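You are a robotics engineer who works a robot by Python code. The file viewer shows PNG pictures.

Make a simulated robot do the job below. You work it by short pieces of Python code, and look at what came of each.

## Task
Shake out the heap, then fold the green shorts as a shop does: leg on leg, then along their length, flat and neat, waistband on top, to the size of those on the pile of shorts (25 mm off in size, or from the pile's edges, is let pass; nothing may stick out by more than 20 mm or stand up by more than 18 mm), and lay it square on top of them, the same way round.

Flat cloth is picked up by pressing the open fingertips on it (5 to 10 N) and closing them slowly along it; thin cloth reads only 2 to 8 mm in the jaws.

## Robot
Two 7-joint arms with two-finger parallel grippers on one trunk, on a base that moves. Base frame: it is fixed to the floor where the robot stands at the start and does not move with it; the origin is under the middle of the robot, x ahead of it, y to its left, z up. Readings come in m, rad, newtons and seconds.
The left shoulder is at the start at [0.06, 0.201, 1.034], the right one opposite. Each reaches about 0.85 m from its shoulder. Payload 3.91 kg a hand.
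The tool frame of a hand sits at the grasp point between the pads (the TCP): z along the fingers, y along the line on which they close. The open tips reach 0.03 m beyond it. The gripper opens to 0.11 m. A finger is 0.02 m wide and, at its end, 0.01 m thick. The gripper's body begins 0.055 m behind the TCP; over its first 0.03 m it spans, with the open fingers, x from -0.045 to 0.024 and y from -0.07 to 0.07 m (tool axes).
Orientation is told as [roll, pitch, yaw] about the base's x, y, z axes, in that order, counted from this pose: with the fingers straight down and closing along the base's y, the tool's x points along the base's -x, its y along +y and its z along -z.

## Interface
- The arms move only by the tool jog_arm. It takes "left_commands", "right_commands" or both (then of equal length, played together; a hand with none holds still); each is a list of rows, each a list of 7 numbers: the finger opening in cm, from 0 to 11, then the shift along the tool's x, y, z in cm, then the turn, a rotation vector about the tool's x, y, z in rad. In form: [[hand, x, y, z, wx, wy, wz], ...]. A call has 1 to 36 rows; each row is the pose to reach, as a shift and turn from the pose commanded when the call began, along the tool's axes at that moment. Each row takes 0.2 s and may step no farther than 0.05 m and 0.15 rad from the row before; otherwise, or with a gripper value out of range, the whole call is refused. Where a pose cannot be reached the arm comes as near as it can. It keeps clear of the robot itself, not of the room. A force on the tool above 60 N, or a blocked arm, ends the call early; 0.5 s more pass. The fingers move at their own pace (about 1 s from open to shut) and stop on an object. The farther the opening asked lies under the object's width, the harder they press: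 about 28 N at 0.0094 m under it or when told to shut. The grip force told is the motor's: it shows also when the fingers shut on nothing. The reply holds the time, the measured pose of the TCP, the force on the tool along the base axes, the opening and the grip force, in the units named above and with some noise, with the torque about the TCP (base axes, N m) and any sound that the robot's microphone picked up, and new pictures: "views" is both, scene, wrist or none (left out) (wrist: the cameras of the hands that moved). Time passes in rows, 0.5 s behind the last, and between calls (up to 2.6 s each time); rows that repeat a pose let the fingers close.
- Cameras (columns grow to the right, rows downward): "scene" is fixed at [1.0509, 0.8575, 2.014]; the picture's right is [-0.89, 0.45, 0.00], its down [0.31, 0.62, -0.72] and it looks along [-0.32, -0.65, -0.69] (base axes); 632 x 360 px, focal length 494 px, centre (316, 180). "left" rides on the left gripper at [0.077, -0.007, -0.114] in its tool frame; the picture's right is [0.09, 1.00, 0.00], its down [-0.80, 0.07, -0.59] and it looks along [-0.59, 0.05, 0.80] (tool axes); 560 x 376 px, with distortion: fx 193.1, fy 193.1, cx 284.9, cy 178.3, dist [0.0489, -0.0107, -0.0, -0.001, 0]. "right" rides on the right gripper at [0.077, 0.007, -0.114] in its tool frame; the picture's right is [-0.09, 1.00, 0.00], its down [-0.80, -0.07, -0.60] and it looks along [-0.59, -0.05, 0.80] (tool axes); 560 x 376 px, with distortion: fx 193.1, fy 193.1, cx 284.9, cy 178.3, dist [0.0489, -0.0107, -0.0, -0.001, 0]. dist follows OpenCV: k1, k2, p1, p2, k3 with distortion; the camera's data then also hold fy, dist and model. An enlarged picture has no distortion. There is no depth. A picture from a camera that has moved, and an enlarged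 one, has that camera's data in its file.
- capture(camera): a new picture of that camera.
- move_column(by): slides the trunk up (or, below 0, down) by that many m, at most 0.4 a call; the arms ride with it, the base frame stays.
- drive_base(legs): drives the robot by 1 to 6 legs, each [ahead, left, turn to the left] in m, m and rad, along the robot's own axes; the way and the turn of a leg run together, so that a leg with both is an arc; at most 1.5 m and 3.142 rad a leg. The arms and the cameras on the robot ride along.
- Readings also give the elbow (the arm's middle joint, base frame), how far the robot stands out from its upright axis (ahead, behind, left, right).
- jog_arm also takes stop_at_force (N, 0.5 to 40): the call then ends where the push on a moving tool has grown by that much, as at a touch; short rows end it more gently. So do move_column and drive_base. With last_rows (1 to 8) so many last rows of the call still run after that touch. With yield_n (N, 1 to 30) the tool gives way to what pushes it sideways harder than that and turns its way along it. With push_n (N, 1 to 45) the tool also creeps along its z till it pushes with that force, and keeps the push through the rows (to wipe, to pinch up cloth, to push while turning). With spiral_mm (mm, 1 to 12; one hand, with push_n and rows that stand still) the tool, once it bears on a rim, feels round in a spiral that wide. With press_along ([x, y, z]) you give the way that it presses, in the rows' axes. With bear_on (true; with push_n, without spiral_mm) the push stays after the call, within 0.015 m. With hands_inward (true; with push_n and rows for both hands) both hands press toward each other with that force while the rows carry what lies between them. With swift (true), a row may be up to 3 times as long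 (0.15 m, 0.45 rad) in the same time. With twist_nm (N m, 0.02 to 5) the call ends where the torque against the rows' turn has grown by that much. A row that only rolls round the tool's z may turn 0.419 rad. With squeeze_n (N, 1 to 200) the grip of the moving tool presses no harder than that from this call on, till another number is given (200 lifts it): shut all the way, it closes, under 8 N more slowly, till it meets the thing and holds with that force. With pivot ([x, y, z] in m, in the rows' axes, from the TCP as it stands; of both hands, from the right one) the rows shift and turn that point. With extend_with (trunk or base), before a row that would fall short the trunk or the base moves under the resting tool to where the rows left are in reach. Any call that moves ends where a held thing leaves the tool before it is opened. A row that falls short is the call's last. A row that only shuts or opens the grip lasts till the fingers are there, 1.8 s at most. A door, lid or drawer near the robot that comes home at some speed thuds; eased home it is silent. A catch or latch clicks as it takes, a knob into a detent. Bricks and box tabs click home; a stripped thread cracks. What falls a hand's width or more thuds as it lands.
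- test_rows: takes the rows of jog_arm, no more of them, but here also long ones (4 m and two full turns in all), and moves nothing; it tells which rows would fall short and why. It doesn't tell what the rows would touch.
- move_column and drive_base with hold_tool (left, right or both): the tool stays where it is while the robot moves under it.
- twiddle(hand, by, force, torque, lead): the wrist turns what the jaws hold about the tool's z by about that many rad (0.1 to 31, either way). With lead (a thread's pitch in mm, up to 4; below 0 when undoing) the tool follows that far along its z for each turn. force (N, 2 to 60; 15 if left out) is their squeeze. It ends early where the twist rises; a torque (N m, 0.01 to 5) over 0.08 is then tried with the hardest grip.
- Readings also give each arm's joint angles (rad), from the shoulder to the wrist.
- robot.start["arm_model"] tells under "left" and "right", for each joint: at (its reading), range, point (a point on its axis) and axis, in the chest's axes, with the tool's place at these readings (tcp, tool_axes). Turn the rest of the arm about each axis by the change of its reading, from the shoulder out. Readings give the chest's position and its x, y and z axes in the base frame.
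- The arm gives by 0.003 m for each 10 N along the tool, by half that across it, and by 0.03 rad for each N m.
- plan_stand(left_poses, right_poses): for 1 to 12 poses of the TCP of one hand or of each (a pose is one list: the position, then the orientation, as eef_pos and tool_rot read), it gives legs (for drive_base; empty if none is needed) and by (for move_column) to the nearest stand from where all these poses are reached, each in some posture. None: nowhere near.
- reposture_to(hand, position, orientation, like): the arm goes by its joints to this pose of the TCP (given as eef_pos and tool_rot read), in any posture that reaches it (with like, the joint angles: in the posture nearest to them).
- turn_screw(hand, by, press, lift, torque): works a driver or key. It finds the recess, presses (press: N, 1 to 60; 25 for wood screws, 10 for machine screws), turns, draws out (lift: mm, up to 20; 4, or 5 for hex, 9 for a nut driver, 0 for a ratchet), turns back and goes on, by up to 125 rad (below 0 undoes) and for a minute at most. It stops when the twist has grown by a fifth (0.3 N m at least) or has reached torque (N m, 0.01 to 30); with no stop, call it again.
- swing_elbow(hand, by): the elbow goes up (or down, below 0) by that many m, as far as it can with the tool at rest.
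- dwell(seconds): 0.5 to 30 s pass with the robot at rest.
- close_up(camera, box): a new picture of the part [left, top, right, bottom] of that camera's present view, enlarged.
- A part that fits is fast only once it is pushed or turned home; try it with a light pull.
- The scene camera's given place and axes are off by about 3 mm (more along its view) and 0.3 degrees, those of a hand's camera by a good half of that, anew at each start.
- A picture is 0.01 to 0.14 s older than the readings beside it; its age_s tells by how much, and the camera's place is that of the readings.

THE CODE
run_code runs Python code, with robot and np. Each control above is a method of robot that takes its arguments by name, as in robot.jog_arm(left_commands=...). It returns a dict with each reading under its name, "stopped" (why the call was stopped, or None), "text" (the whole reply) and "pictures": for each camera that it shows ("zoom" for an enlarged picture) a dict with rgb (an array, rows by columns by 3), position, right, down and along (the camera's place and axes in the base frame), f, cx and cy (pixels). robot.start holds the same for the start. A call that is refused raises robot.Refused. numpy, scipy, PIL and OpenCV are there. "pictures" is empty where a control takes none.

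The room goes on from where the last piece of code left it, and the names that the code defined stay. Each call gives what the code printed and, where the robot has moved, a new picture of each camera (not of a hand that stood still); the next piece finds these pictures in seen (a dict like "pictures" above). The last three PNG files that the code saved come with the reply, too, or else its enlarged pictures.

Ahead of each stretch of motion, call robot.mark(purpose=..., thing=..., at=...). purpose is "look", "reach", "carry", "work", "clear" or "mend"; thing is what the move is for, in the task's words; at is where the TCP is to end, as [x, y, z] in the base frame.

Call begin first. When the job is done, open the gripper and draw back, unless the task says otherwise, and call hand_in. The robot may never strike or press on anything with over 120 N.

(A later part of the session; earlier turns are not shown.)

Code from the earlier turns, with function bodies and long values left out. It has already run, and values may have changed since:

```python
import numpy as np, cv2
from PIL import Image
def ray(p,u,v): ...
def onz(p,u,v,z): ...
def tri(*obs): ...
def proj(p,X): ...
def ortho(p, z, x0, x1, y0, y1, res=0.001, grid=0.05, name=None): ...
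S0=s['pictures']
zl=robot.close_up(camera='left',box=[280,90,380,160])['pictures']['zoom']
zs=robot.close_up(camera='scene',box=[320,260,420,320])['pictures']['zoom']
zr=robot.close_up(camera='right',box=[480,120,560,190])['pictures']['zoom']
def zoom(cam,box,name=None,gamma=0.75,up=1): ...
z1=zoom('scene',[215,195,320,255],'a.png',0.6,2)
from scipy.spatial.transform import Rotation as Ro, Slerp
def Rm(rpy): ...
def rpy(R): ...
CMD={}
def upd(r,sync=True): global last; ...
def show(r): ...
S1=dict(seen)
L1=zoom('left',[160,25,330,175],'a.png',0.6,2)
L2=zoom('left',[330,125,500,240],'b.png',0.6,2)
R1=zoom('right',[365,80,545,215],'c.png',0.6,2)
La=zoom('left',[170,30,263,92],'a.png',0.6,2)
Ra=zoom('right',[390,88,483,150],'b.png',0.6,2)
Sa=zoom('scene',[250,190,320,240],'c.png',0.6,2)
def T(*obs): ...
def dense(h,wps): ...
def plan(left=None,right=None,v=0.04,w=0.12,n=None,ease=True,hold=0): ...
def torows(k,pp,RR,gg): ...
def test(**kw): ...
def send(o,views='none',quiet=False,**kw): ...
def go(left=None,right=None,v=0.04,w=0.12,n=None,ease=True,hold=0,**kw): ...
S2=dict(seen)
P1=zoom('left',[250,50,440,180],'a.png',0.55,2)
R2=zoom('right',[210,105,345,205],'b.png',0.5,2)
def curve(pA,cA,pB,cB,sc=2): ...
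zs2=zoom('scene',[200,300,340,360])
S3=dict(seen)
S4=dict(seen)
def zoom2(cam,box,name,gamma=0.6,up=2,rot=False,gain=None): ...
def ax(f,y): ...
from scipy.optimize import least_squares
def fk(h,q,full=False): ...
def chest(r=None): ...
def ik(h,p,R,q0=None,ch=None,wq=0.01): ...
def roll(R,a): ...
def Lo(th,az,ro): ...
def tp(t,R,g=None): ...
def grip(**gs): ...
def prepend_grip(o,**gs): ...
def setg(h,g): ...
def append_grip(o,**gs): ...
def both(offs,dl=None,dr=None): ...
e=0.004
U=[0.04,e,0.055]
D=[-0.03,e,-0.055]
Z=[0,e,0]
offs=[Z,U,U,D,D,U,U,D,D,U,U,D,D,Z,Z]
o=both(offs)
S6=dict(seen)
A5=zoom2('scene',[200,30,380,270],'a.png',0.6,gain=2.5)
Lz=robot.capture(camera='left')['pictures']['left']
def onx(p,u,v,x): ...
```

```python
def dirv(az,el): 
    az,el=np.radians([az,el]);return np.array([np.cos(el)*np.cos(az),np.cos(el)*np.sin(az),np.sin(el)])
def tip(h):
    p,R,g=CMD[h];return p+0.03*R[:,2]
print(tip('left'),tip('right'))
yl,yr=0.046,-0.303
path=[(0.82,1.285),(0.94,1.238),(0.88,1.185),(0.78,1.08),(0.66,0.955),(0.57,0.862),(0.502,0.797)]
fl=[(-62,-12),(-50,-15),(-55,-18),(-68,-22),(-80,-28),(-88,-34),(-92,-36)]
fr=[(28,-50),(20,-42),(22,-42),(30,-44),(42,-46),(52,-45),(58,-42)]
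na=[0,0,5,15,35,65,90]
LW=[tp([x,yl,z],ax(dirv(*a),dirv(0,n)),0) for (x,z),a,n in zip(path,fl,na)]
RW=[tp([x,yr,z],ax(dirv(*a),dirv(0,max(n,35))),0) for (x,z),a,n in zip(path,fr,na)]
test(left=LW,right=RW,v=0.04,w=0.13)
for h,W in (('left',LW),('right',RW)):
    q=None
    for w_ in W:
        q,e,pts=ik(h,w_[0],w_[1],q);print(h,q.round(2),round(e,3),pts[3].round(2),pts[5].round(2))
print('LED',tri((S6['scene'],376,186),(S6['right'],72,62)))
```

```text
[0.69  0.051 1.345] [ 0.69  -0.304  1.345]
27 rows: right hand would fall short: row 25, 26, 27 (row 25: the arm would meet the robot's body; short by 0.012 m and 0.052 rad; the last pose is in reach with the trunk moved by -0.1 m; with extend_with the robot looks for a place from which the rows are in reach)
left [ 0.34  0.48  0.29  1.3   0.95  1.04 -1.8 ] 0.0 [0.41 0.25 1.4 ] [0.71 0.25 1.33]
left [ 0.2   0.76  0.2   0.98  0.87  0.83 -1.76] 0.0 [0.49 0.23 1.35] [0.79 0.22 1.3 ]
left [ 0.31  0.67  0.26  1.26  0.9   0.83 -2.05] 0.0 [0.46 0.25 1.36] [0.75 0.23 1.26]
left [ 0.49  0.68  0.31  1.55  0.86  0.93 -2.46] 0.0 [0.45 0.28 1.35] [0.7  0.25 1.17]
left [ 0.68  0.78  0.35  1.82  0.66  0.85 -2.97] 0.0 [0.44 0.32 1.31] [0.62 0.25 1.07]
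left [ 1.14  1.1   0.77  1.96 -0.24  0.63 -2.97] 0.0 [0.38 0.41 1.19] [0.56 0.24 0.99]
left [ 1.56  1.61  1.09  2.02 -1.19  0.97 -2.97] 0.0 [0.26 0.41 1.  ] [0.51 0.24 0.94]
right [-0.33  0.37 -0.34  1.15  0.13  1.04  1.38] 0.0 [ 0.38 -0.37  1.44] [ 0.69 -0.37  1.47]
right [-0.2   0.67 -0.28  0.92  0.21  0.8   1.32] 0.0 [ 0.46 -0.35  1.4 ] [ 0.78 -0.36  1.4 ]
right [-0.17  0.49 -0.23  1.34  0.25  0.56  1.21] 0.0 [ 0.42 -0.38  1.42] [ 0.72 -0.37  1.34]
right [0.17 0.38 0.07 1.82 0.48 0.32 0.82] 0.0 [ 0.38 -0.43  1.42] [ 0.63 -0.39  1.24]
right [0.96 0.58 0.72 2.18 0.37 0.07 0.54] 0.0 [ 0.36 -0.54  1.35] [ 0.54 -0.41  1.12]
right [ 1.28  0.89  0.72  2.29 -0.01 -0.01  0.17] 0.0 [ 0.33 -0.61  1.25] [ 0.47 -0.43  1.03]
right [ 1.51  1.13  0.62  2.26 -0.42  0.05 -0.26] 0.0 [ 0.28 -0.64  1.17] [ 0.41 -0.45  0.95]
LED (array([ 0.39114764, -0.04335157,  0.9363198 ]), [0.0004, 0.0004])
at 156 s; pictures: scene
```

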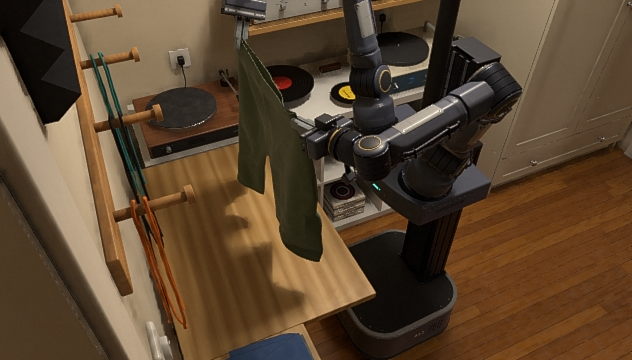

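```python
robot.mark(purpose='work',thing='green shorts: lay flat on the table',at=[0.49,-0.32,0.82])
r=robot.move_column(by=-0.085);upd(r);show(r)
print(tip('left'),tip('right'))
path=[(0.82,1.256),(0.94,1.238),(0.88,1.185),(0.78,1.08),(0.66,0.955),(0.57,0.862),(0.502,0.797)]
fl=[(-62,-12),(-50,-15),(-55,-18),(-66,-22),(-76,-28),(-84,-34),(-88,-38)]
fr=[(28,-45),(20,-33),(22,-36),(30,-42),(42,-46),(52,-48),(58,-48)]
na=[0,0,5,15,35,55,72]
LW=[tp([x,yl,z],ax(dirv(*a),dirv(0,n)),0) for (x,z),a,n in zip(path,fl,na)]
RW=[tp([x,yr,z],ax(dirv(*a),dirv(0,max(n,38))),0) for (x,z),a,n in zip(path,fr,na)]
test(left=LW,right=RW,v=0.04,w=0.13)
for h,W in (('left',LW),('right',RW)):
    q=None
    for w_ in W:
        q,e,pts=ik(h,w_[0],w_[1],q);print(h,q.round(2),round(e,3),pts[3].round(2),pts[5].round(2))
```

```text
t 158.6 stopped None base [0.1953, -0.0999, 0.006] chest [0.2004, -0.1007, 1.0487]
left [0.6818 0.0784 1.2669] [ 0.03  -1.393 -1.333] F [-3.2, -3.7, -1.0] w 0.0036 4.7 elb [0.319, 0.245, 1.349]
right [ 0.6788 -0.3165  1.2867] [ 0.358  0.442 -1.567] F [0.1, 1.8, -2.4] w 0.0034 27.5 elb [0.307, -0.395, 1.37]
[0.68962686 0.04992872 1.26159656] [ 0.68926635 -0.30444132  1.26130229]
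24 rows: every row is in reach
left [ 0.3   0.45  0.31  1.18  0.88  1.09 -1.62] 0.0 [0.4  0.25 1.32] [0.71 0.25 1.3 ]
left [ 0.12  0.73  0.17  0.77  0.72  0.95 -1.5 ] 0.0 [0.48 0.21 1.28] [0.79 0.22 1.3 ]
left [ 0.24  0.59  0.25  1.12  0.78  0.92 -1.8 ] 0.0 [0.44 0.24 1.3 ] [0.75 0.23 1.26]
left [ 0.43  0.52  0.31  1.52  0.83  0.97 -2.27] 0.0 [0.41 0.27 1.3 ] [0.69 0.25 1.17]
left [ 0.63  0.53  0.35  1.89  0.76  0.91 -2.87] 0.0 [0.4  0.3  1.29] [0.61 0.25 1.07]
left [ 1.07  0.76  0.75  2.09  0.19  0.65 -2.97] 0.0 [0.37 0.38 1.21] [0.55 0.24 0.99]
left [ 1.29  0.97  0.82  2.22 -0.39  0.52 -2.97] 0.0 [0.34 0.42 1.13] [0.5  0.23 0.94]
right [-0.35  0.35 -0.34  1.05  0.16  1.09  1.38] 0.0 [ 0.37 -0.37  1.36] [ 0.67 -0.38  1.42]
right [-0.22  0.6  -0.28  0.85  0.27  0.8   1.3 ] 0.0 [ 0.45 -0.36  1.33] [ 0.75 -0.37  1.37]
right [-0.23  0.42 -0.26  1.25  0.27  0.64  1.23] 0.0 [ 0.39 -0.38  1.35] [ 0.7  -0.37  1.32]
right [-0.11  0.25 -0.19  1.72  0.43  0.51  0.96] 0.0 [ 0.34 -0.41  1.36] [ 0.63 -0.39  1.24]
right [ 0.19  0.21 -0.09  2.15  0.91  0.45  0.25] 0.0 [ 0.33 -0.43  1.35] [ 0.54 -0.41  1.12]
right [ 0.49  0.36 -0.03  2.36  1.26  0.46 -0.59] 0.0 [ 0.36 -0.46  1.33] [ 0.47 -0.43  1.04]
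right [ 0.7   0.58 -0.07  2.45  1.49  0.5  -1.4 ] 0.0 [ 0.4  -0.51  1.27] [ 0.42 -0.44  0.97]
at 159 s; pictures: scene, right, left
```

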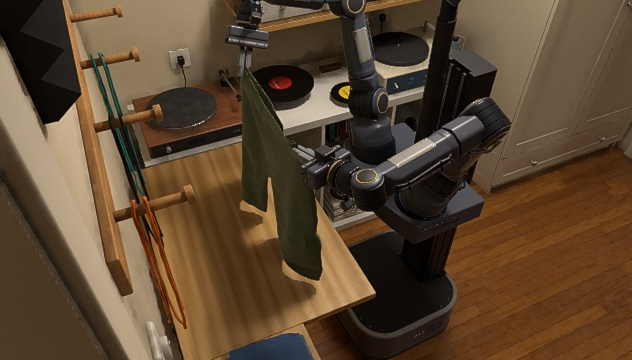

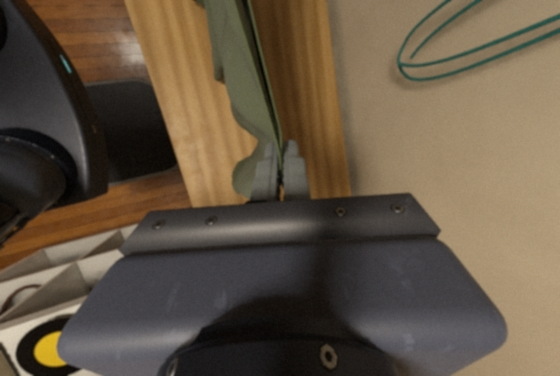

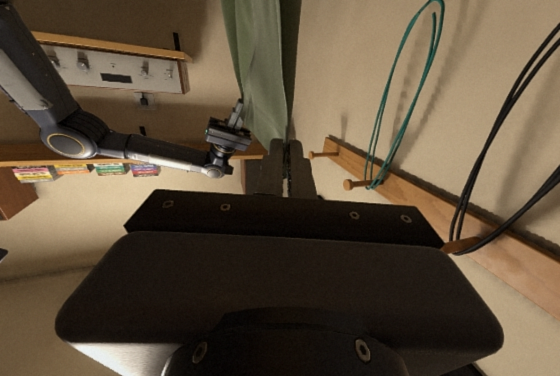

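```python
A5=zoom2('scene',[220,170,350,300],'a.png',0.7,gain=1.5)
for z in (0.775,0.80,0.83,0.86): print(z,onz(seen['scene'],319,280,z).round(3),onz(seen['scene'],266,211,z).round(3))
```

```text
0.775 [0.656 0.089 0.775] [ 0.691 -0.242  0.775]
0.8 [0.664 0.105 0.8  ] [ 0.698 -0.22   0.8  ]
0.83 [0.674 0.123 0.83 ] [ 0.707 -0.193  0.83 ]
0.86 [0.683 0.142 0.86 ] [ 0.715 -0.167  0.86 ]
at 160 s; pictures: a.png
```

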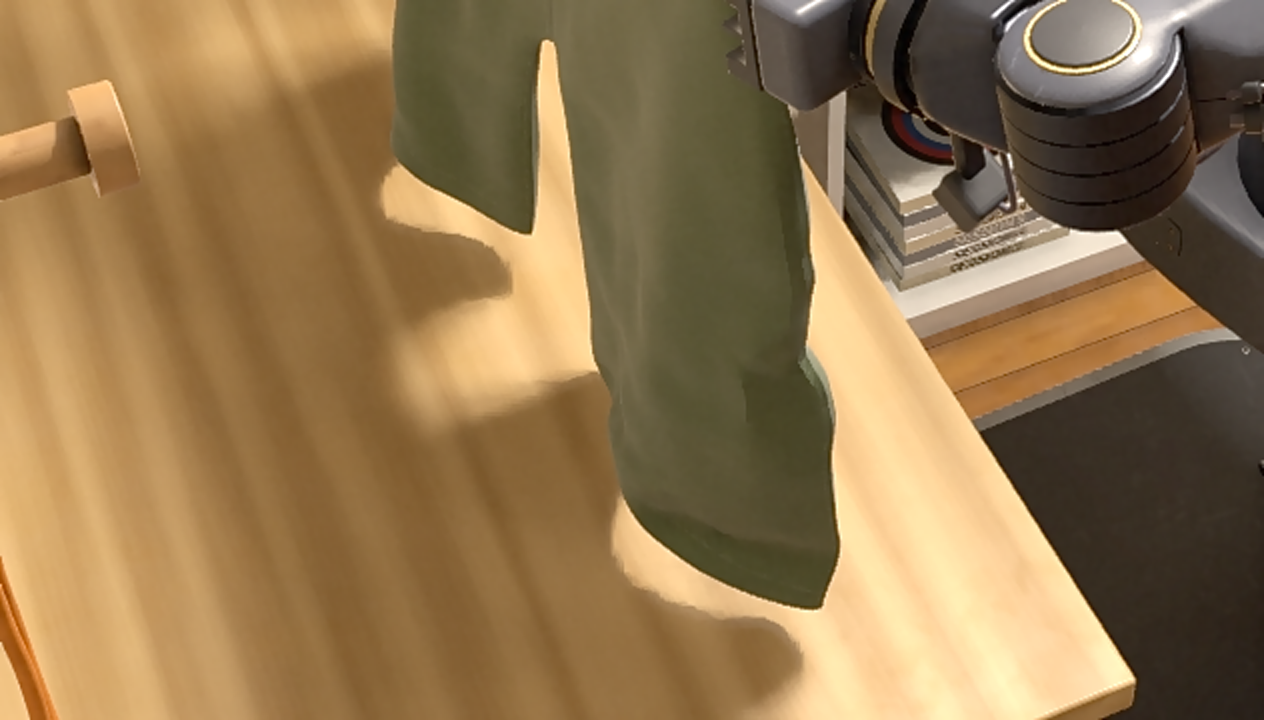

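```python
path=[(0.82,1.256),(0.945,1.243),(0.875,1.19),(0.775,1.085),(0.655,0.958),(0.565,0.862),(0.500,0.797)]
LW=[tp([x,yl,z],ax(dirv(*a),dirv(0,n)),0) for (x,z),a,n in zip(path,fl,na)]
RW=[tp([x,yr,z],ax(dirv(*a),dirv(0,max(n,38))),0) for (x,z),a,n in zip(path,fr,na)]
test(left=LW,right=RW,v=0.04,w=0.13)
r=go(left=LW,right=RW,v=0.04,w=0.13)
print(r['left_joint angles'],r['right_joint angles'])
A5=zoom2('scene',[150,150,390,330],'a.png',0.7,gain=1.5)
```

```text
24 rows: every row is in reach
t 165.0 stopped None base [0.1954, -0.0999, 0.006] chest [0.2001, -0.1006, 1.0482]
left [0.4979 0.0692 0.8158] [ 0.874 -0.305 -2.866] F [-3.4, -4.4, -2.5] w 0.0036 5.2 elb [0.335, 0.418, 1.136]
right [ 0.4886 -0.3199  0.8196] [ 0.705  0.22  -0.812] F [1.4, 1.0, -1.1] w 0.0034 28.3 elb [0.394, -0.515, 1.274]
["left joints allow a turn about the tool's z of: [0.698, -6.283]", "right joints allow a turn about the tool's z of: [4.363, -1.571]"]
[1.293, 0.969, 0.82, 2.229, -0.38, 0.522, -2.991] [0.737, 0.571, -0.04, 2.459, 1.492, 0.487, -1.41]
at 165 s; pictures: scene, right, left, a.png
```

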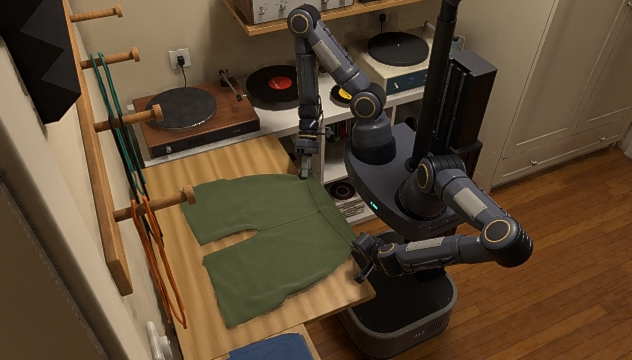

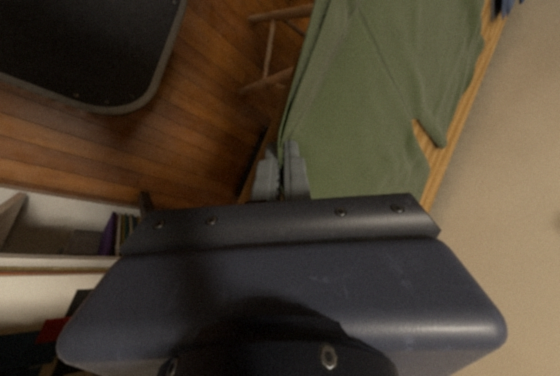

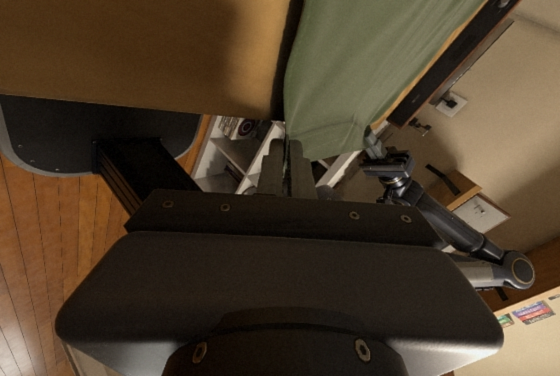

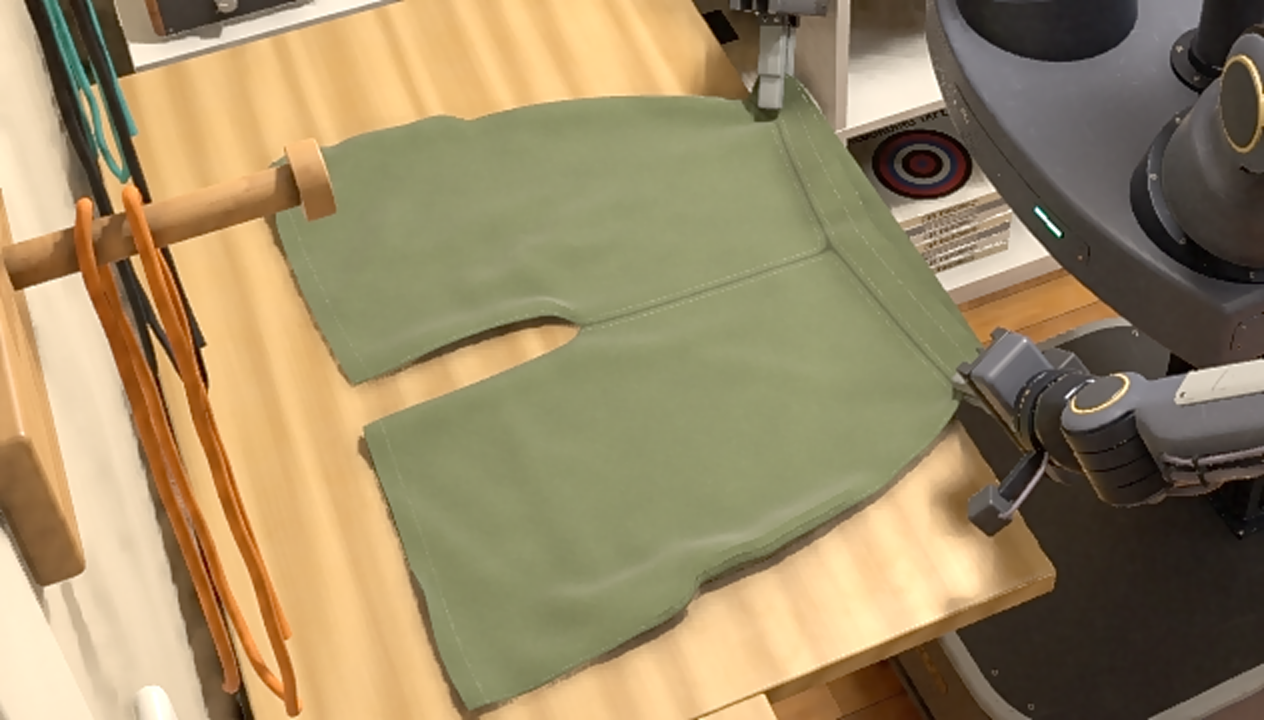

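```python
S7=dict(seen)
h2=lambda p,u,v:(p,u/2,v/2)
corr=[([(zl,252,184),(zr,342,186),(S1['left'],405,20)],(zs,348,198)),
 ([h2(P1,105,15),h2(L2,215,97)],(zs2,466,196)),
 ([h2(P1,203,152),(S2['right'],519,221)],(zs2,447,238)),
 ([h2(La,735,242),h2(Ra,755,168),h2(R2,712,130)],h2(Sa,957,505)),
 ([h2(L1,605,675),h2(R1,545,708)],h2(z1,455,650)),
 ([(S0['right'],139,171),(S1['right'],133,62)],(S0['scene'],274,134)),
 ([(S3['left'],149,168),(S4['left'],213,149)],(S0['scene'],249,33)),
 ([h2(P1,97,533)],(zs2,130,322)),
 ([(Lz,454,210.5)],(S0['scene'],160,113)),([(Lz,354,156)],(S0['scene'],136,54)),([(S6['right'],72,62)],(S6['scene'],376,186))]
def fixcam(p,x):
    Rr_=Ro.from_rotvec(x[:3]).as_matrix();q=dict(p)
    for k in ('right','down','along'): q[k]=Rr_@p[k]
    q['position']=p['position']+x[3:6];return q
def res(x):
    out=[]
    for W,sc in corr:
        obs=W+[(fixcam(sc[0],x),sc[1],sc[2])]
        X,_=tri(*obs)
        for p,u,v in obs:
            o,d=ray(p,u,v);out+=list(np.cross(d,X-o)/0.0015)
    return np.r_[out,x[:3]/0.006,x[3:]/0.004]
sol=least_squares(res,np.zeros(6),loss='soft_l1',x_scale=0.01);XS=sol.x;print(XS.round(4))
SC=lambda p:fixcam(p,XS)
for W,sc in corr: print(*[np.round(a,4) for a in tri(*(W+[(SC(sc[0]),sc[1],sc[2])]))])
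def top(name='a.png',z=0.78,box=[150,130,400,345],ext=(0.42,1.05,-0.5,0.25),res=0.0007,gain=1.4):
    zz=SC(robot.close_up(camera='scene',box=box)['pictures']['zoom'])
    zz['rgb']=(np.clip(zz['rgb']/255.*gain,0,1)**0.75*255).astype(np.uint8)
    ortho(zz,z,*ext,res=res,grid=0.05,name=name);return zz
Z7=top()
```

```text
[ 0.0064  0.0016 -0.0015 -0.0028  0.0022  0.0016]
[0.522  0.2148 0.7738] [0.0002 0.0016 0.0032 0.0017]
[0.7545 0.2095 0.7725] [0.0009 0.0015 0.0007]
[0.7842 0.2432 0.7984] [0.0012 0.0013 0.0009]
[ 0.5912 -0.0979  0.7887] [0.0027 0.0009 0.002  0.001 ]
[ 0.7988 -0.0496  0.8342] [0.0005 0.0008 0.0007]
[ 0.4925 -0.61    0.7652] [0.0007 0.0008 0.0004]
[ 0.5101 -0.7513  1.1427] [0.0028 0.0027 0.0005]
[0.9689 0.2067 0.7932] [0.0007 0.0007]
[0.9665 0.036  1.4481] [0.0003 0.0003]
[ 0.9596 -0.2066  1.4494] [0.001 0.001]
[ 0.3841 -0.0383  0.9265] [0.0029 0.0029]
at 165 s; pictures: a.png
```

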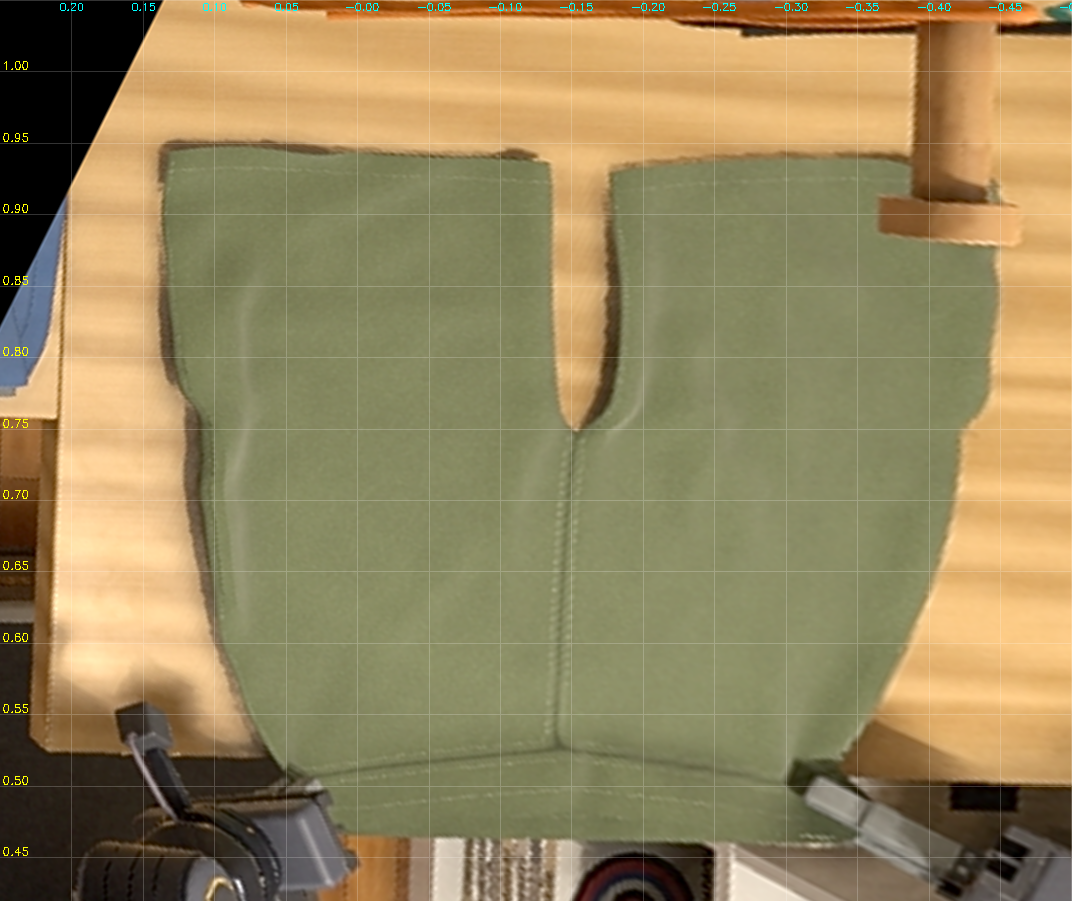

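```python
def longtest(left,right):
    kw={}
    for h,W in (('left',left),('right',right)):
        if W is not None: kw[h+'_commands']=torows(h,[w[0] for w in W],[w[1] for w in W],[w[2] for w in W])
    return robot.test_rows(**kw)['text']
def sh(W,d): return [(w[0]-np.array([d[0],d[1],0]),w[1],w[2]) for w in W]
def Rx(a): return Ro.from_euler('x',a,degrees=True).as_matrix()
RL0=CMD['left'][1]
print(RL0.round(2))
RH0=ax([0.45,-0.52,-0.72],[0,-0.8,0.6])
def scen(b0,b1,tl=30,fr_=(0.5,0.35,-0.8)):
    d0=np.array(b0)-[0.2,-0.1];d1=np.array(b1)-[0.2,-0.1]
    RLe=ax([0.0,np.sin(np.radians(tl)),-np.cos(np.radians(tl))],[0,-1,-0.3]);RLm=ax([0,-0.15,-1],[0,-1,0])
    RHm=ax([0.55,-0.1,-0.83],[0,-1,0]);RHe=ax(fr_,[0,-1,-0.5])
    L=sh([tp([0.5,0.046,0.797],RL0,0),tp([0.5,0.046,0.797],RL0,0),tp([0.495,-0.035,0.90],RLm,0)],d0)+sh([tp([0.49,-0.035+b1[1]-b0[1],0.90],RLm,0),tp([0.485,-0.31,0.80],RLe,0)],d1)
    R=sh([tp([0.75,-0.1,0.92],ax([0.5,0.1,-0.85],[0.3,-1,0]),3),tp([0.9,0.118,0.785],RH0,3),tp([0.89,-0.05,0.96],RHm,0)],d0)+sh([tp([0.88,-0.05+b1[1]-b0[1],0.96],RHm,0),tp([0.872,-0.425,0.80],RHe,0)],d1)
    print(b0,b1,tl,longtest(L,R))
    for h,W in (('left',L),('right',R)):
        q=None
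        for w_ in W:
            q,e,pts=ik(h,w_[0],w_[1],q);print('  ',h,q.round(2),round(e,3),pts[3].round(2),pts[5].round(2))
scen((0.2,0.12),(0.2,-0.10))
scen((0.2,0.12),(0.17,-0.10),15)
```

```text
[[ 0.92  0.4   0.03]
 [ 0.26 -0.56 -0.79]
 [-0.3   0.73 -0.62]]
(0.2, 0.12) (0.2, -0.1) 30 every row is in reach
   left [ 0.39  1.19  0.6   2.28 -0.02 -0.21 -2.83] 0.0 [0.55 0.26 1.13] [0.49 0.01 0.94]
   left [ 0.39  1.19  0.6   2.28 -0.02 -0.21 -2.83] 0.0 [0.55 0.26 1.13] [0.49 0.01 0.94]
   left [-0.81  0.81  0.19  1.79 -0.38  0.75 -1.89] 0.0 [0.43 0.01 1.33] [ 0.49 -0.22  1.13]
   left [-0.82  0.81  0.19  1.8  -0.38  0.75 -1.88] 0.0 [0.43 0.01 1.33] [ 0.49 -0.22  1.13]
   left [-1.1   1.51  0.08  0.96 -0.41  1.51 -1.8 ] 0.0 [ 0.41 -0.17  1.17] [ 0.48 -0.43  1.  ]
   right [ 0.03  0.46 -0.01  1.89  2.51 -0.3   0.15] 0.0 [ 0.41 -0.41  1.33] [ 0.63 -0.34  1.12]
   right [-0.54  1.67 -0.3   0.48  2.31 -1.17  0.72] 0.0 [ 0.55 -0.13  1.08] [0.79 0.02 0.95]
   right [-0.26  0.79 -0.15  1.31  2.44 -0.62  0.61] 0.0 [ 0.49 -0.32  1.29] [ 0.76 -0.25  1.15]
   right [-0.28  0.77 -0.17  1.36  2.42 -0.6   0.63] 0.0 [ 0.49 -0.32  1.3 ] [ 0.75 -0.25  1.15]
   right [ 0.7   1.06  0.57  1.18  2.75 -0.55 -0.18] 0.0 [ 0.48 -0.54  1.14] [ 0.76 -0.51  0.99]
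(0.2, 0.12) (0.17, -0.1) 15 every row is in reach
   left [ 0.39  1.19  0.6   2.28 -0.02 -0.21 -2.83] 0.0 [0.55 0.26 1.13] [0.49 0.01 0.94]
   left [ 0.39  1.19  0.6   2.28 -0.02 -0.21 -2.83] 0.0 [0.55 0.26 1.13] [0.49 0.01 0.94]
   left [-0.81  0.81  0.19  1.79 -0.38  0.75 -1.89] 0.0 [0.43 0.01 1.33] [ 0.49 -0.22  1.13]
   left [-0.76  0.84  0.19  1.73 -0.38  0.78 -1.94] 0.0 [0.44 0.02 1.32] [ 0.52 -0.22  1.13]
   left [-0.99  1.35  0.09  1.2  -0.42  1.18 -1.83] 0.0 [ 0.44 -0.13  1.21] [ 0.51 -0.37  1.03]
   right [ 0.03  0.46 -0.01  1.89  2.51 -0.3   0.15] 0.0 [ 0.41 -0.41  1.33] [ 0.63 -0.34  1.12]
   right [-0.54  1.67 -0.3   0.48  2.31 -1.17  0.72] 0.0 [ 0.55 -0.13  1.08] [0.79 0.02 0.95]
   right [-0.26  0.79 -0.15  1.31  2.44 -0.62  0.61] 0.0 [ 0.49 -0.32  1.29] [ 0.76 -0.25  1.15]
   right [-0.24  0.85 -0.12  1.21  2.46 -0.66  0.56] 0.0 [ 0.5  -0.32  1.28] [ 0.78 -0.25  1.15]
   right [ 0.63  1.12  0.54  1.01  2.8  -0.63 -0.21] 0.0 [ 0.51 -0.52  1.12] [ 0.79 -0.51  0.99]
at 165 s; pictures: scene
```

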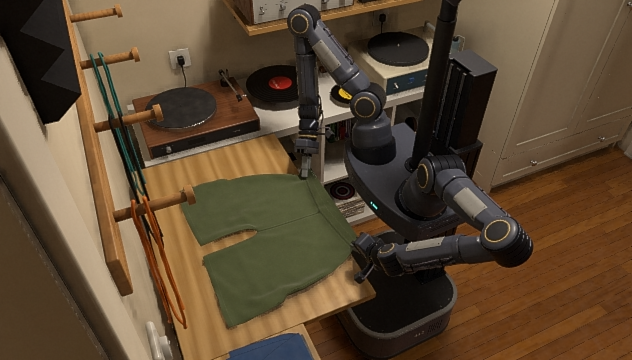

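```python
def scoop(az,el,up=1):
    f=dirv(az,el);return ax(f,[0,0,up])
robot.mark(purpose='reach',thing='left hem corner of the green shorts',at=[0.88,0.135,0.81])
t0=tip('right');Rr=CMD['right'][1]
setg('right',2.6)
RW=[tp(t0+[-0.022,-0.042,0.014],Rr,3),tp([0.52,-0.35,0.88],ax([0.4,0.35,-0.85],Rr[:,1]),3.5),tp([0.68,-0.22,0.91],scoop(5,-55),4),tp([0.80,-0.09,0.88],scoop(-35,-48),4)]
o=prepend_grip(plan(right=RW,v=0.04,w=0.13))
print(robot.test_rows(right_commands=o['right'][0])['text'])
r=send(o)
r=robot.drive_base(legs=[[0.0,0.235,0]],hold_tool='left');upd(r);show(r)
print(r['left_joint angles'],r['right_joint angles'])
```

```text
every row is in reach
t 170.3 stopped None base [0.1953, -0.0999, 0.006] chest [0.2006, -0.0994, 1.049]
left [0.498  0.0698 0.8154] [ 0.873 -0.307 -2.864] F [-3.2, -3.7, -2.5] w 0.0036 4.4 elb [0.336, 0.418, 1.138]
right [ 0.7826 -0.0782  0.9021] [ 0.735  0.    -2.187] F [0.6, 1.3, -1.4] w 0.0393 0.0 elb [0.513, -0.195, 1.244]
["right joints allow a turn about the tool's z of: [2.967, -3.316]"]
t 175.4 stopped None base [0.2016, 0.1343, -0.002] chest [0.2012, 0.1361, 1.0495]
left [0.4985 0.071  0.8157] [ 0.873 -0.307 -2.864] F [-3.2, -3.4, -2.4] w 0.0036 4.7 elb [0.558, 0.467, 1.136]
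right [0.783  0.1578 0.9011] [ 7.350e-01  2.000e-03 -2.183e+00] F [0.5, 1.6, -1.6] w 0.0393 0.2 elb [0.513, 0.042, 1.244]
[0.3, 1.189, 0.562, 2.265, -0.185, -0.241, -2.615] [-0.583, 1.126, 0.04, 1.346, 1.859, -1.066, 0.442]
at 175 s; pictures: scene, right
```

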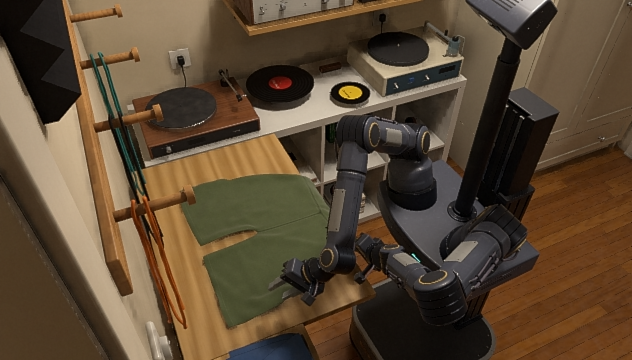

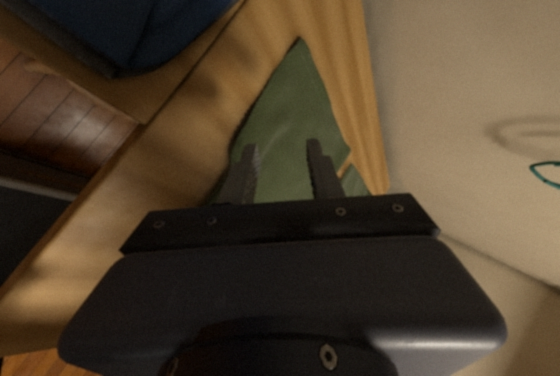

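```python
S8=dict(seen)
C1=zoom2('right',[215,25,345,165],'c.png',0.6,gain=2.5)
A1=SC(zoom2('scene',[205,280,305,340],'a.png',0.7,gain=1.7))
Z8=top('b.png')
```

```text
at 175 s; pictures: c.png, a.png, b.png
```

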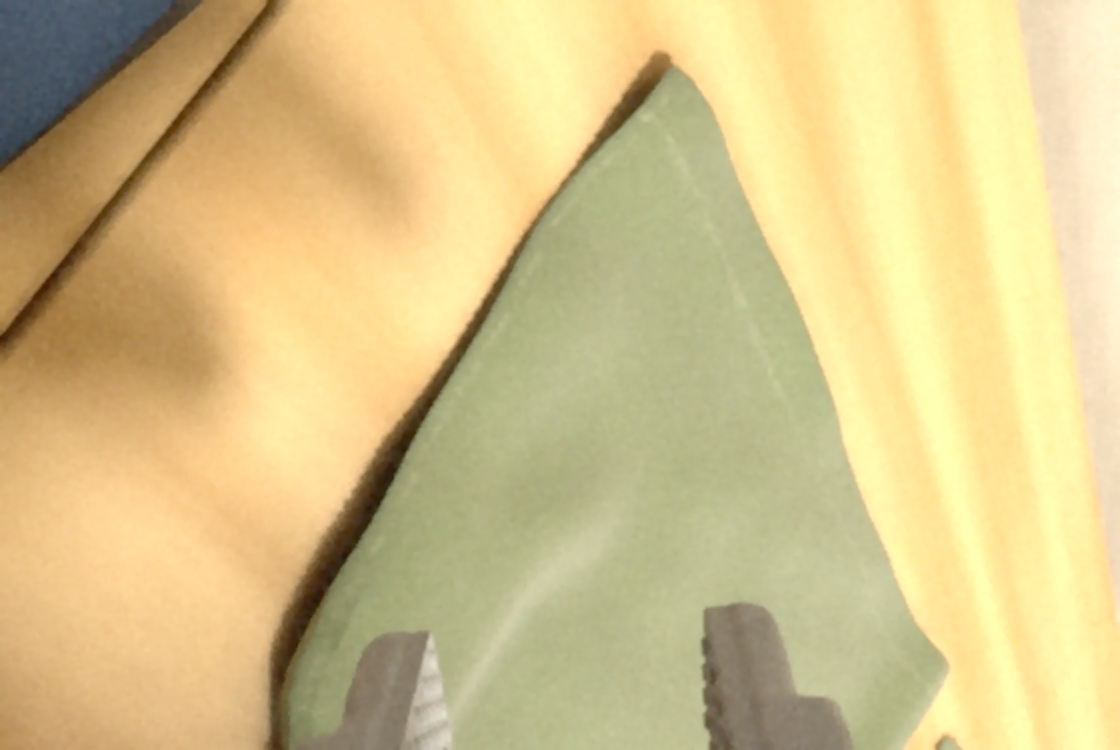

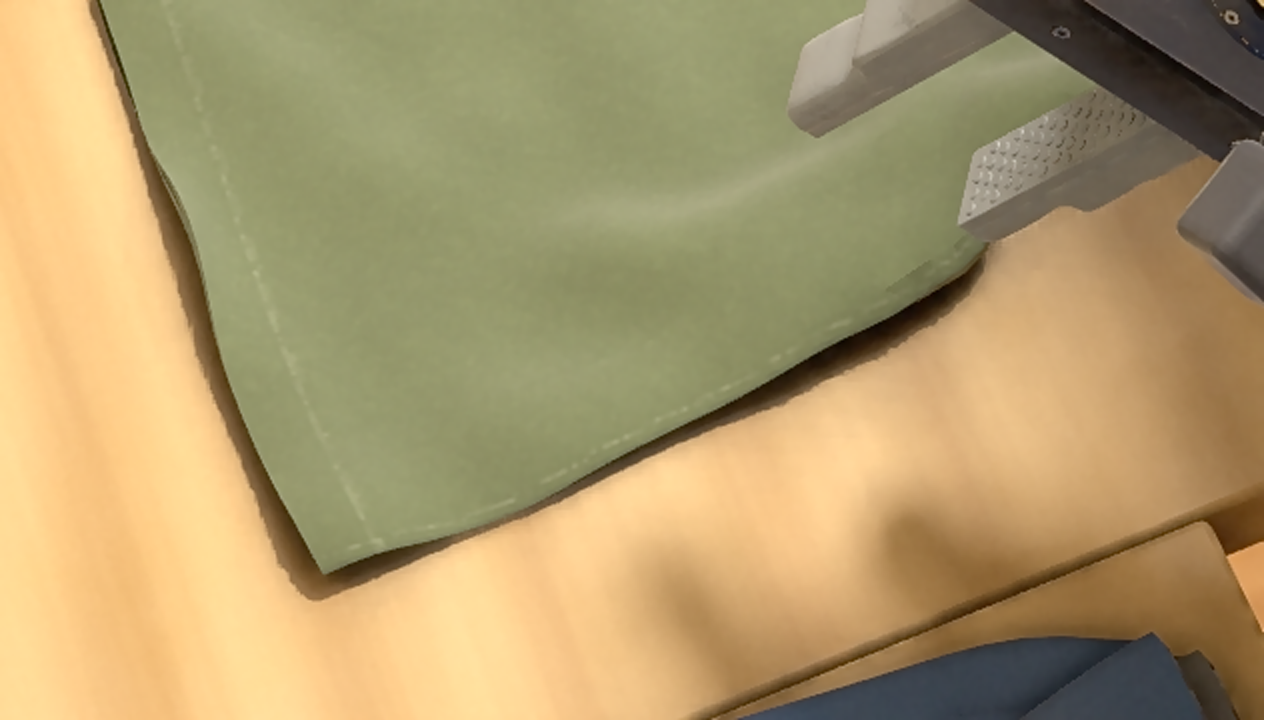

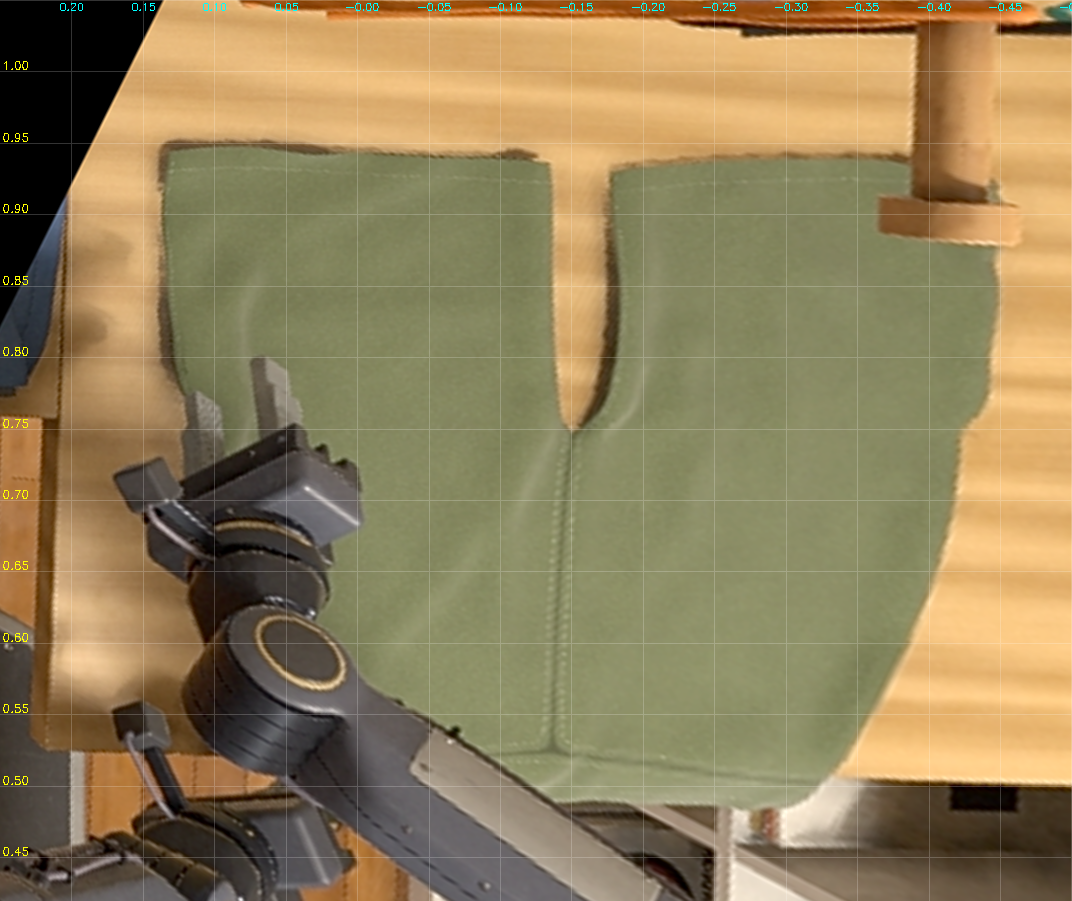

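```python
print(T((C1,673,66),(A1,325,573)),T((C1,648,113),(A1,377,547)))
curve(C1,[(640,105),(590,155),(540,215),(490,305),(440,390),(400,460),(365,525),(325,590),(292,660)],A1,[(325,573),(400,549),(470,530),(530,505),(600,468),(700,417),(800,365),(880,322),(960,275),(988,245)])
print('hem')
curve(C1,[(700,88),(722,135),(745,200),(790,290),(820,360)],A1,[(325,573),(290,510),(250,440),(220,360),(200,270),(170,185),(140,120)])
print('table',tri((S8['right'],139,125),(A1,1200/2,520/2)))
```

```text
(array([0.9432, 0.1314, 0.7773]), [0.0008, 0.0008]) (array([0.9304, 0.1307, 0.7783]), [0.0011, 0.0011])
(640, 105) [0.8697 0.1807 0.8574] [0.0, 0.0] [676. 429.]
(590, 155) [0.9224 0.1258 0.7623] [0.0, 0.0] [408. 547.]
(540, 215) [0.9108 0.1187 0.7474] [0.0, 0.0] [451. 535.]
(490, 305) [0.8627 0.1433 0.7933] [0.0, 0.0] [665. 435.]
(440, 390) [0.8417 0.1421 0.7941] [0.0, 0.0] [747. 392.]
(400, 460) [0.8239 0.1426 0.7977] [0.0, 0.0] [818. 355.]
(365, 525) [0.808  0.1435 0.8023] [0.0, 0.0] [882. 321.]
(325, 590) [0.7943 0.1344 0.7895] [0.0, 0.0] [922. 297.]
(292, 660) [0.7784 0.127  0.783 ] [0.0, 0.0] [973. 261.]
hem
(700, 88) [0.9446 0.1238 0.7813] [0.0001, 0.0001] [305. 537.]
(722, 135) [0.9459 0.1103 0.7801] [0.0, 0.0] [281. 494.]
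(745, 200) [0.9473 0.0899 0.7763] [0.0, 0.0] [248. 435.]
(790, 290) [0.9457 0.0615 0.7797] [0.0001, 0.0001] [213. 329.]
(820, 360) [0.9432 0.0375 0.7821] [0.0, 0.0] [189. 240.]
table (array([0.75122026, 0.20586573, 0.765845  ]), [0.0046, 0.0046])
at 175 s; pictures: none, as the robot has not moved
```

```python
def lip(L,R,g,sg=1): return tp(np.array(L)+sg*g/200*R[:,1],R,g)
Rs=scoop(-52,-64)
r=go(right=[lip([0.792,0.152,0.792],Rs,4)],v=0.03,quiet=True)
r=go(right=[lip([0.792,0.150,0.768],Rs,4)],v=0.006,ease=False,stop_at_force=2.5)
p,R,g=CMD['right'];print('lip',p+0.03*R[:,2]-0.02*R[:,1])
C1=zoom2('right',[215,75,345,195],'c.png',0.6,gain=2.5)
A1=SC(zoom2('scene',[225,275,325,335],'a.png',0.7,gain=1.7))
```

```text
["right joints allow a turn about the tool's z of: [2.793, -3.491]"]
right off by [0.     0.0014 0.0166]
t 178.0 stopped stopped in row 3 (right hand): the force on the tool changed by as much as was asked; the commanded pose now lies on the row's line, as far along as the tool got base [0.2017, 0.1342, -0.002] chest [0.2013, 0.1356, 1.0495]
left [0.4985 0.0707 0.8157] [ 0.873 -0.307 -2.864] F [-3.3, -3.3, -2.6] w 0.0036 4.2 elb [0.558, 0.467, 1.136]
right [0.795  0.1476 0.8203] [ 0.452  0.    -2.478] F [0.3, -0.3, 0.2] w 0.0392 0.1 elb [0.558, 0.026, 1.176]
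["right joints allow a turn about the tool's z of: [2.793, -3.491]", "stopped in row 3 (right hand): the force on the tool changed by as much as was asked; the commanded pose now lies on the row's line, as far along as the tool got"]
lip [0.7919889  0.15145112 0.78457743]
at 178 s; pictures: scene, right, c.png, a.png
```

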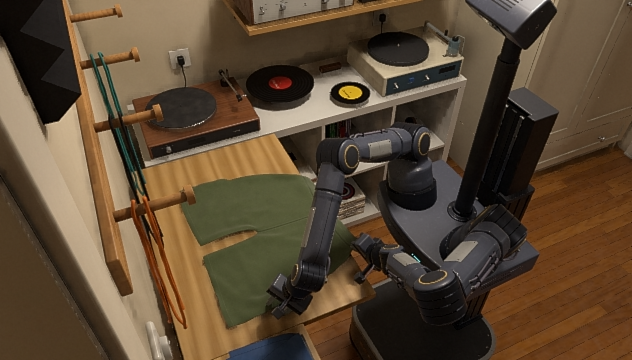

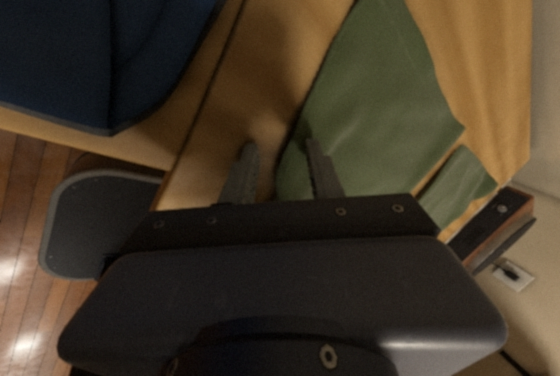

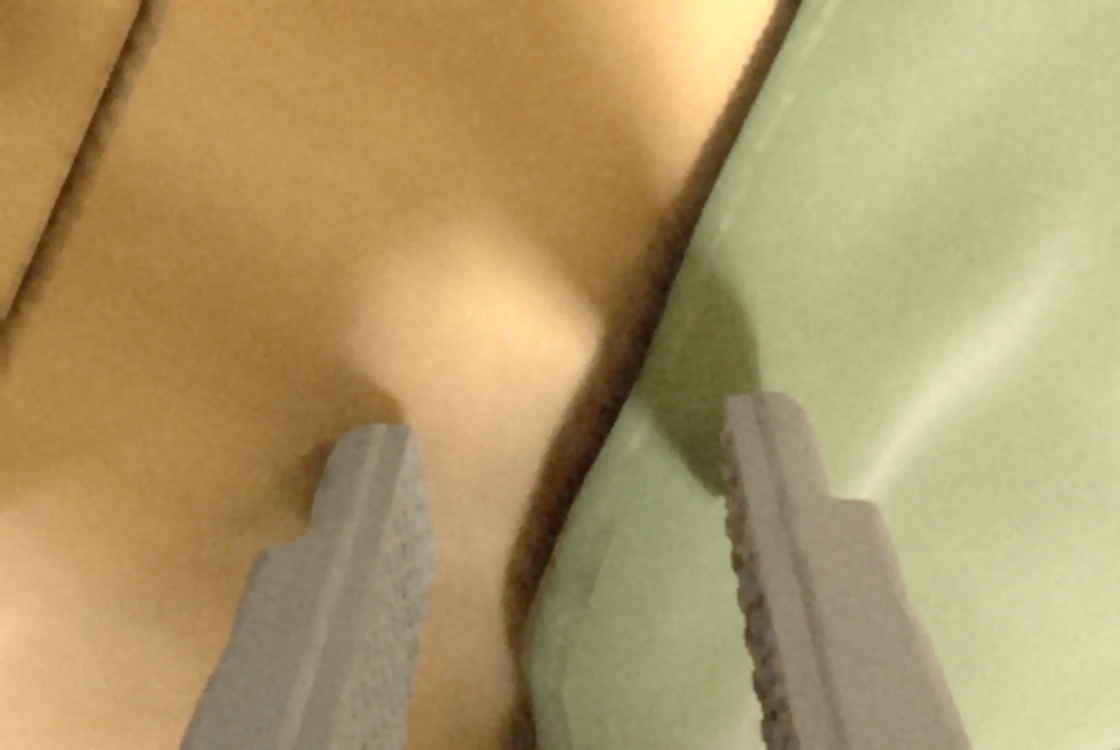

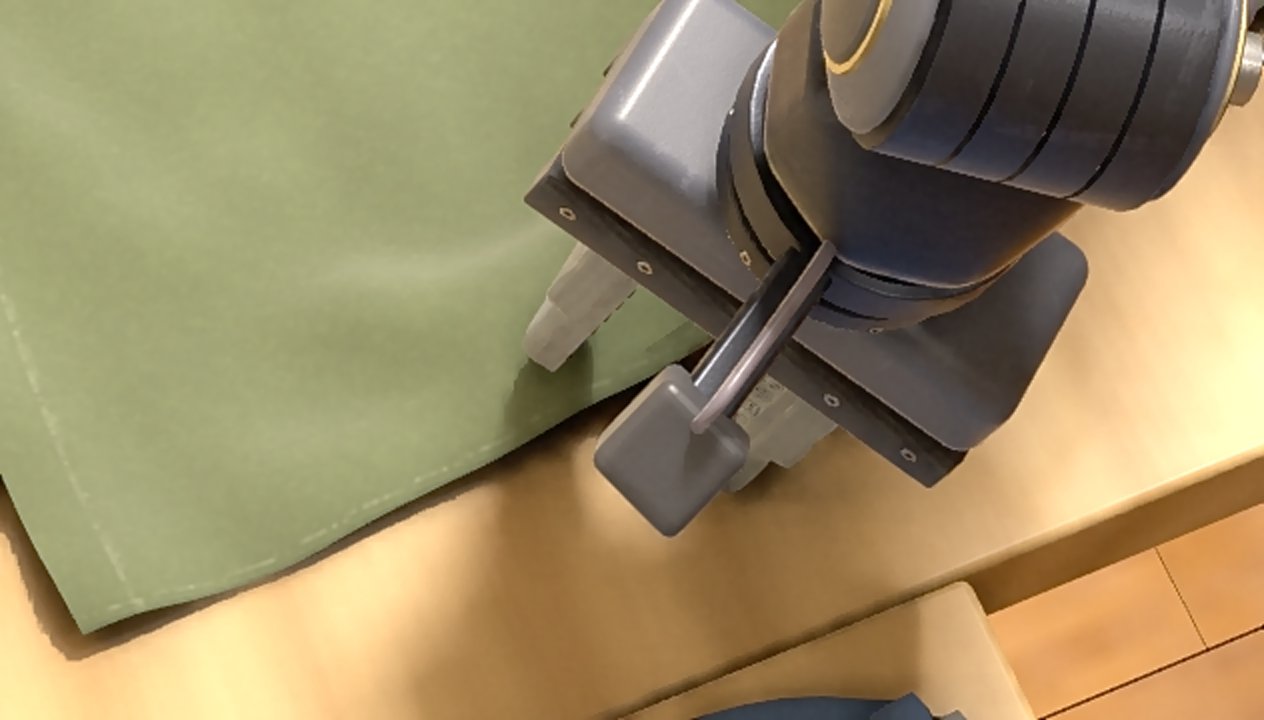

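```python
r=go(right=[lip([0.806,0.118,0.7846],Rs,4)],v=0.012)
C1=zoom2('right',[215,75,345,195],'c.png',0.6,gain=2.5)
A1=SC(zoom2('scene',[225,275,325,335],'a.png',0.7,gain=1.7))
```

```text
t 179.3 stopped None base [0.2016, 0.1342, -0.002] chest [0.2014, 0.1354, 1.0495]
left [0.4985 0.0706 0.8157] [ 0.873 -0.307 -2.864] F [-3.3, -3.4, -2.6] w 0.0036 4.5 elb [0.558, 0.467, 1.136]
right [0.8092 0.1132 0.8208] [ 0.452  0.    -2.477] F [-0.1, 0.1, 0.0] w 0.0393 0.3 elb [0.563, 0.004, 1.179]
["right joints allow a turn about the tool's z of: [2.967, -3.316]"]
at 179 s; pictures: scene, right, c.png, a.png
```

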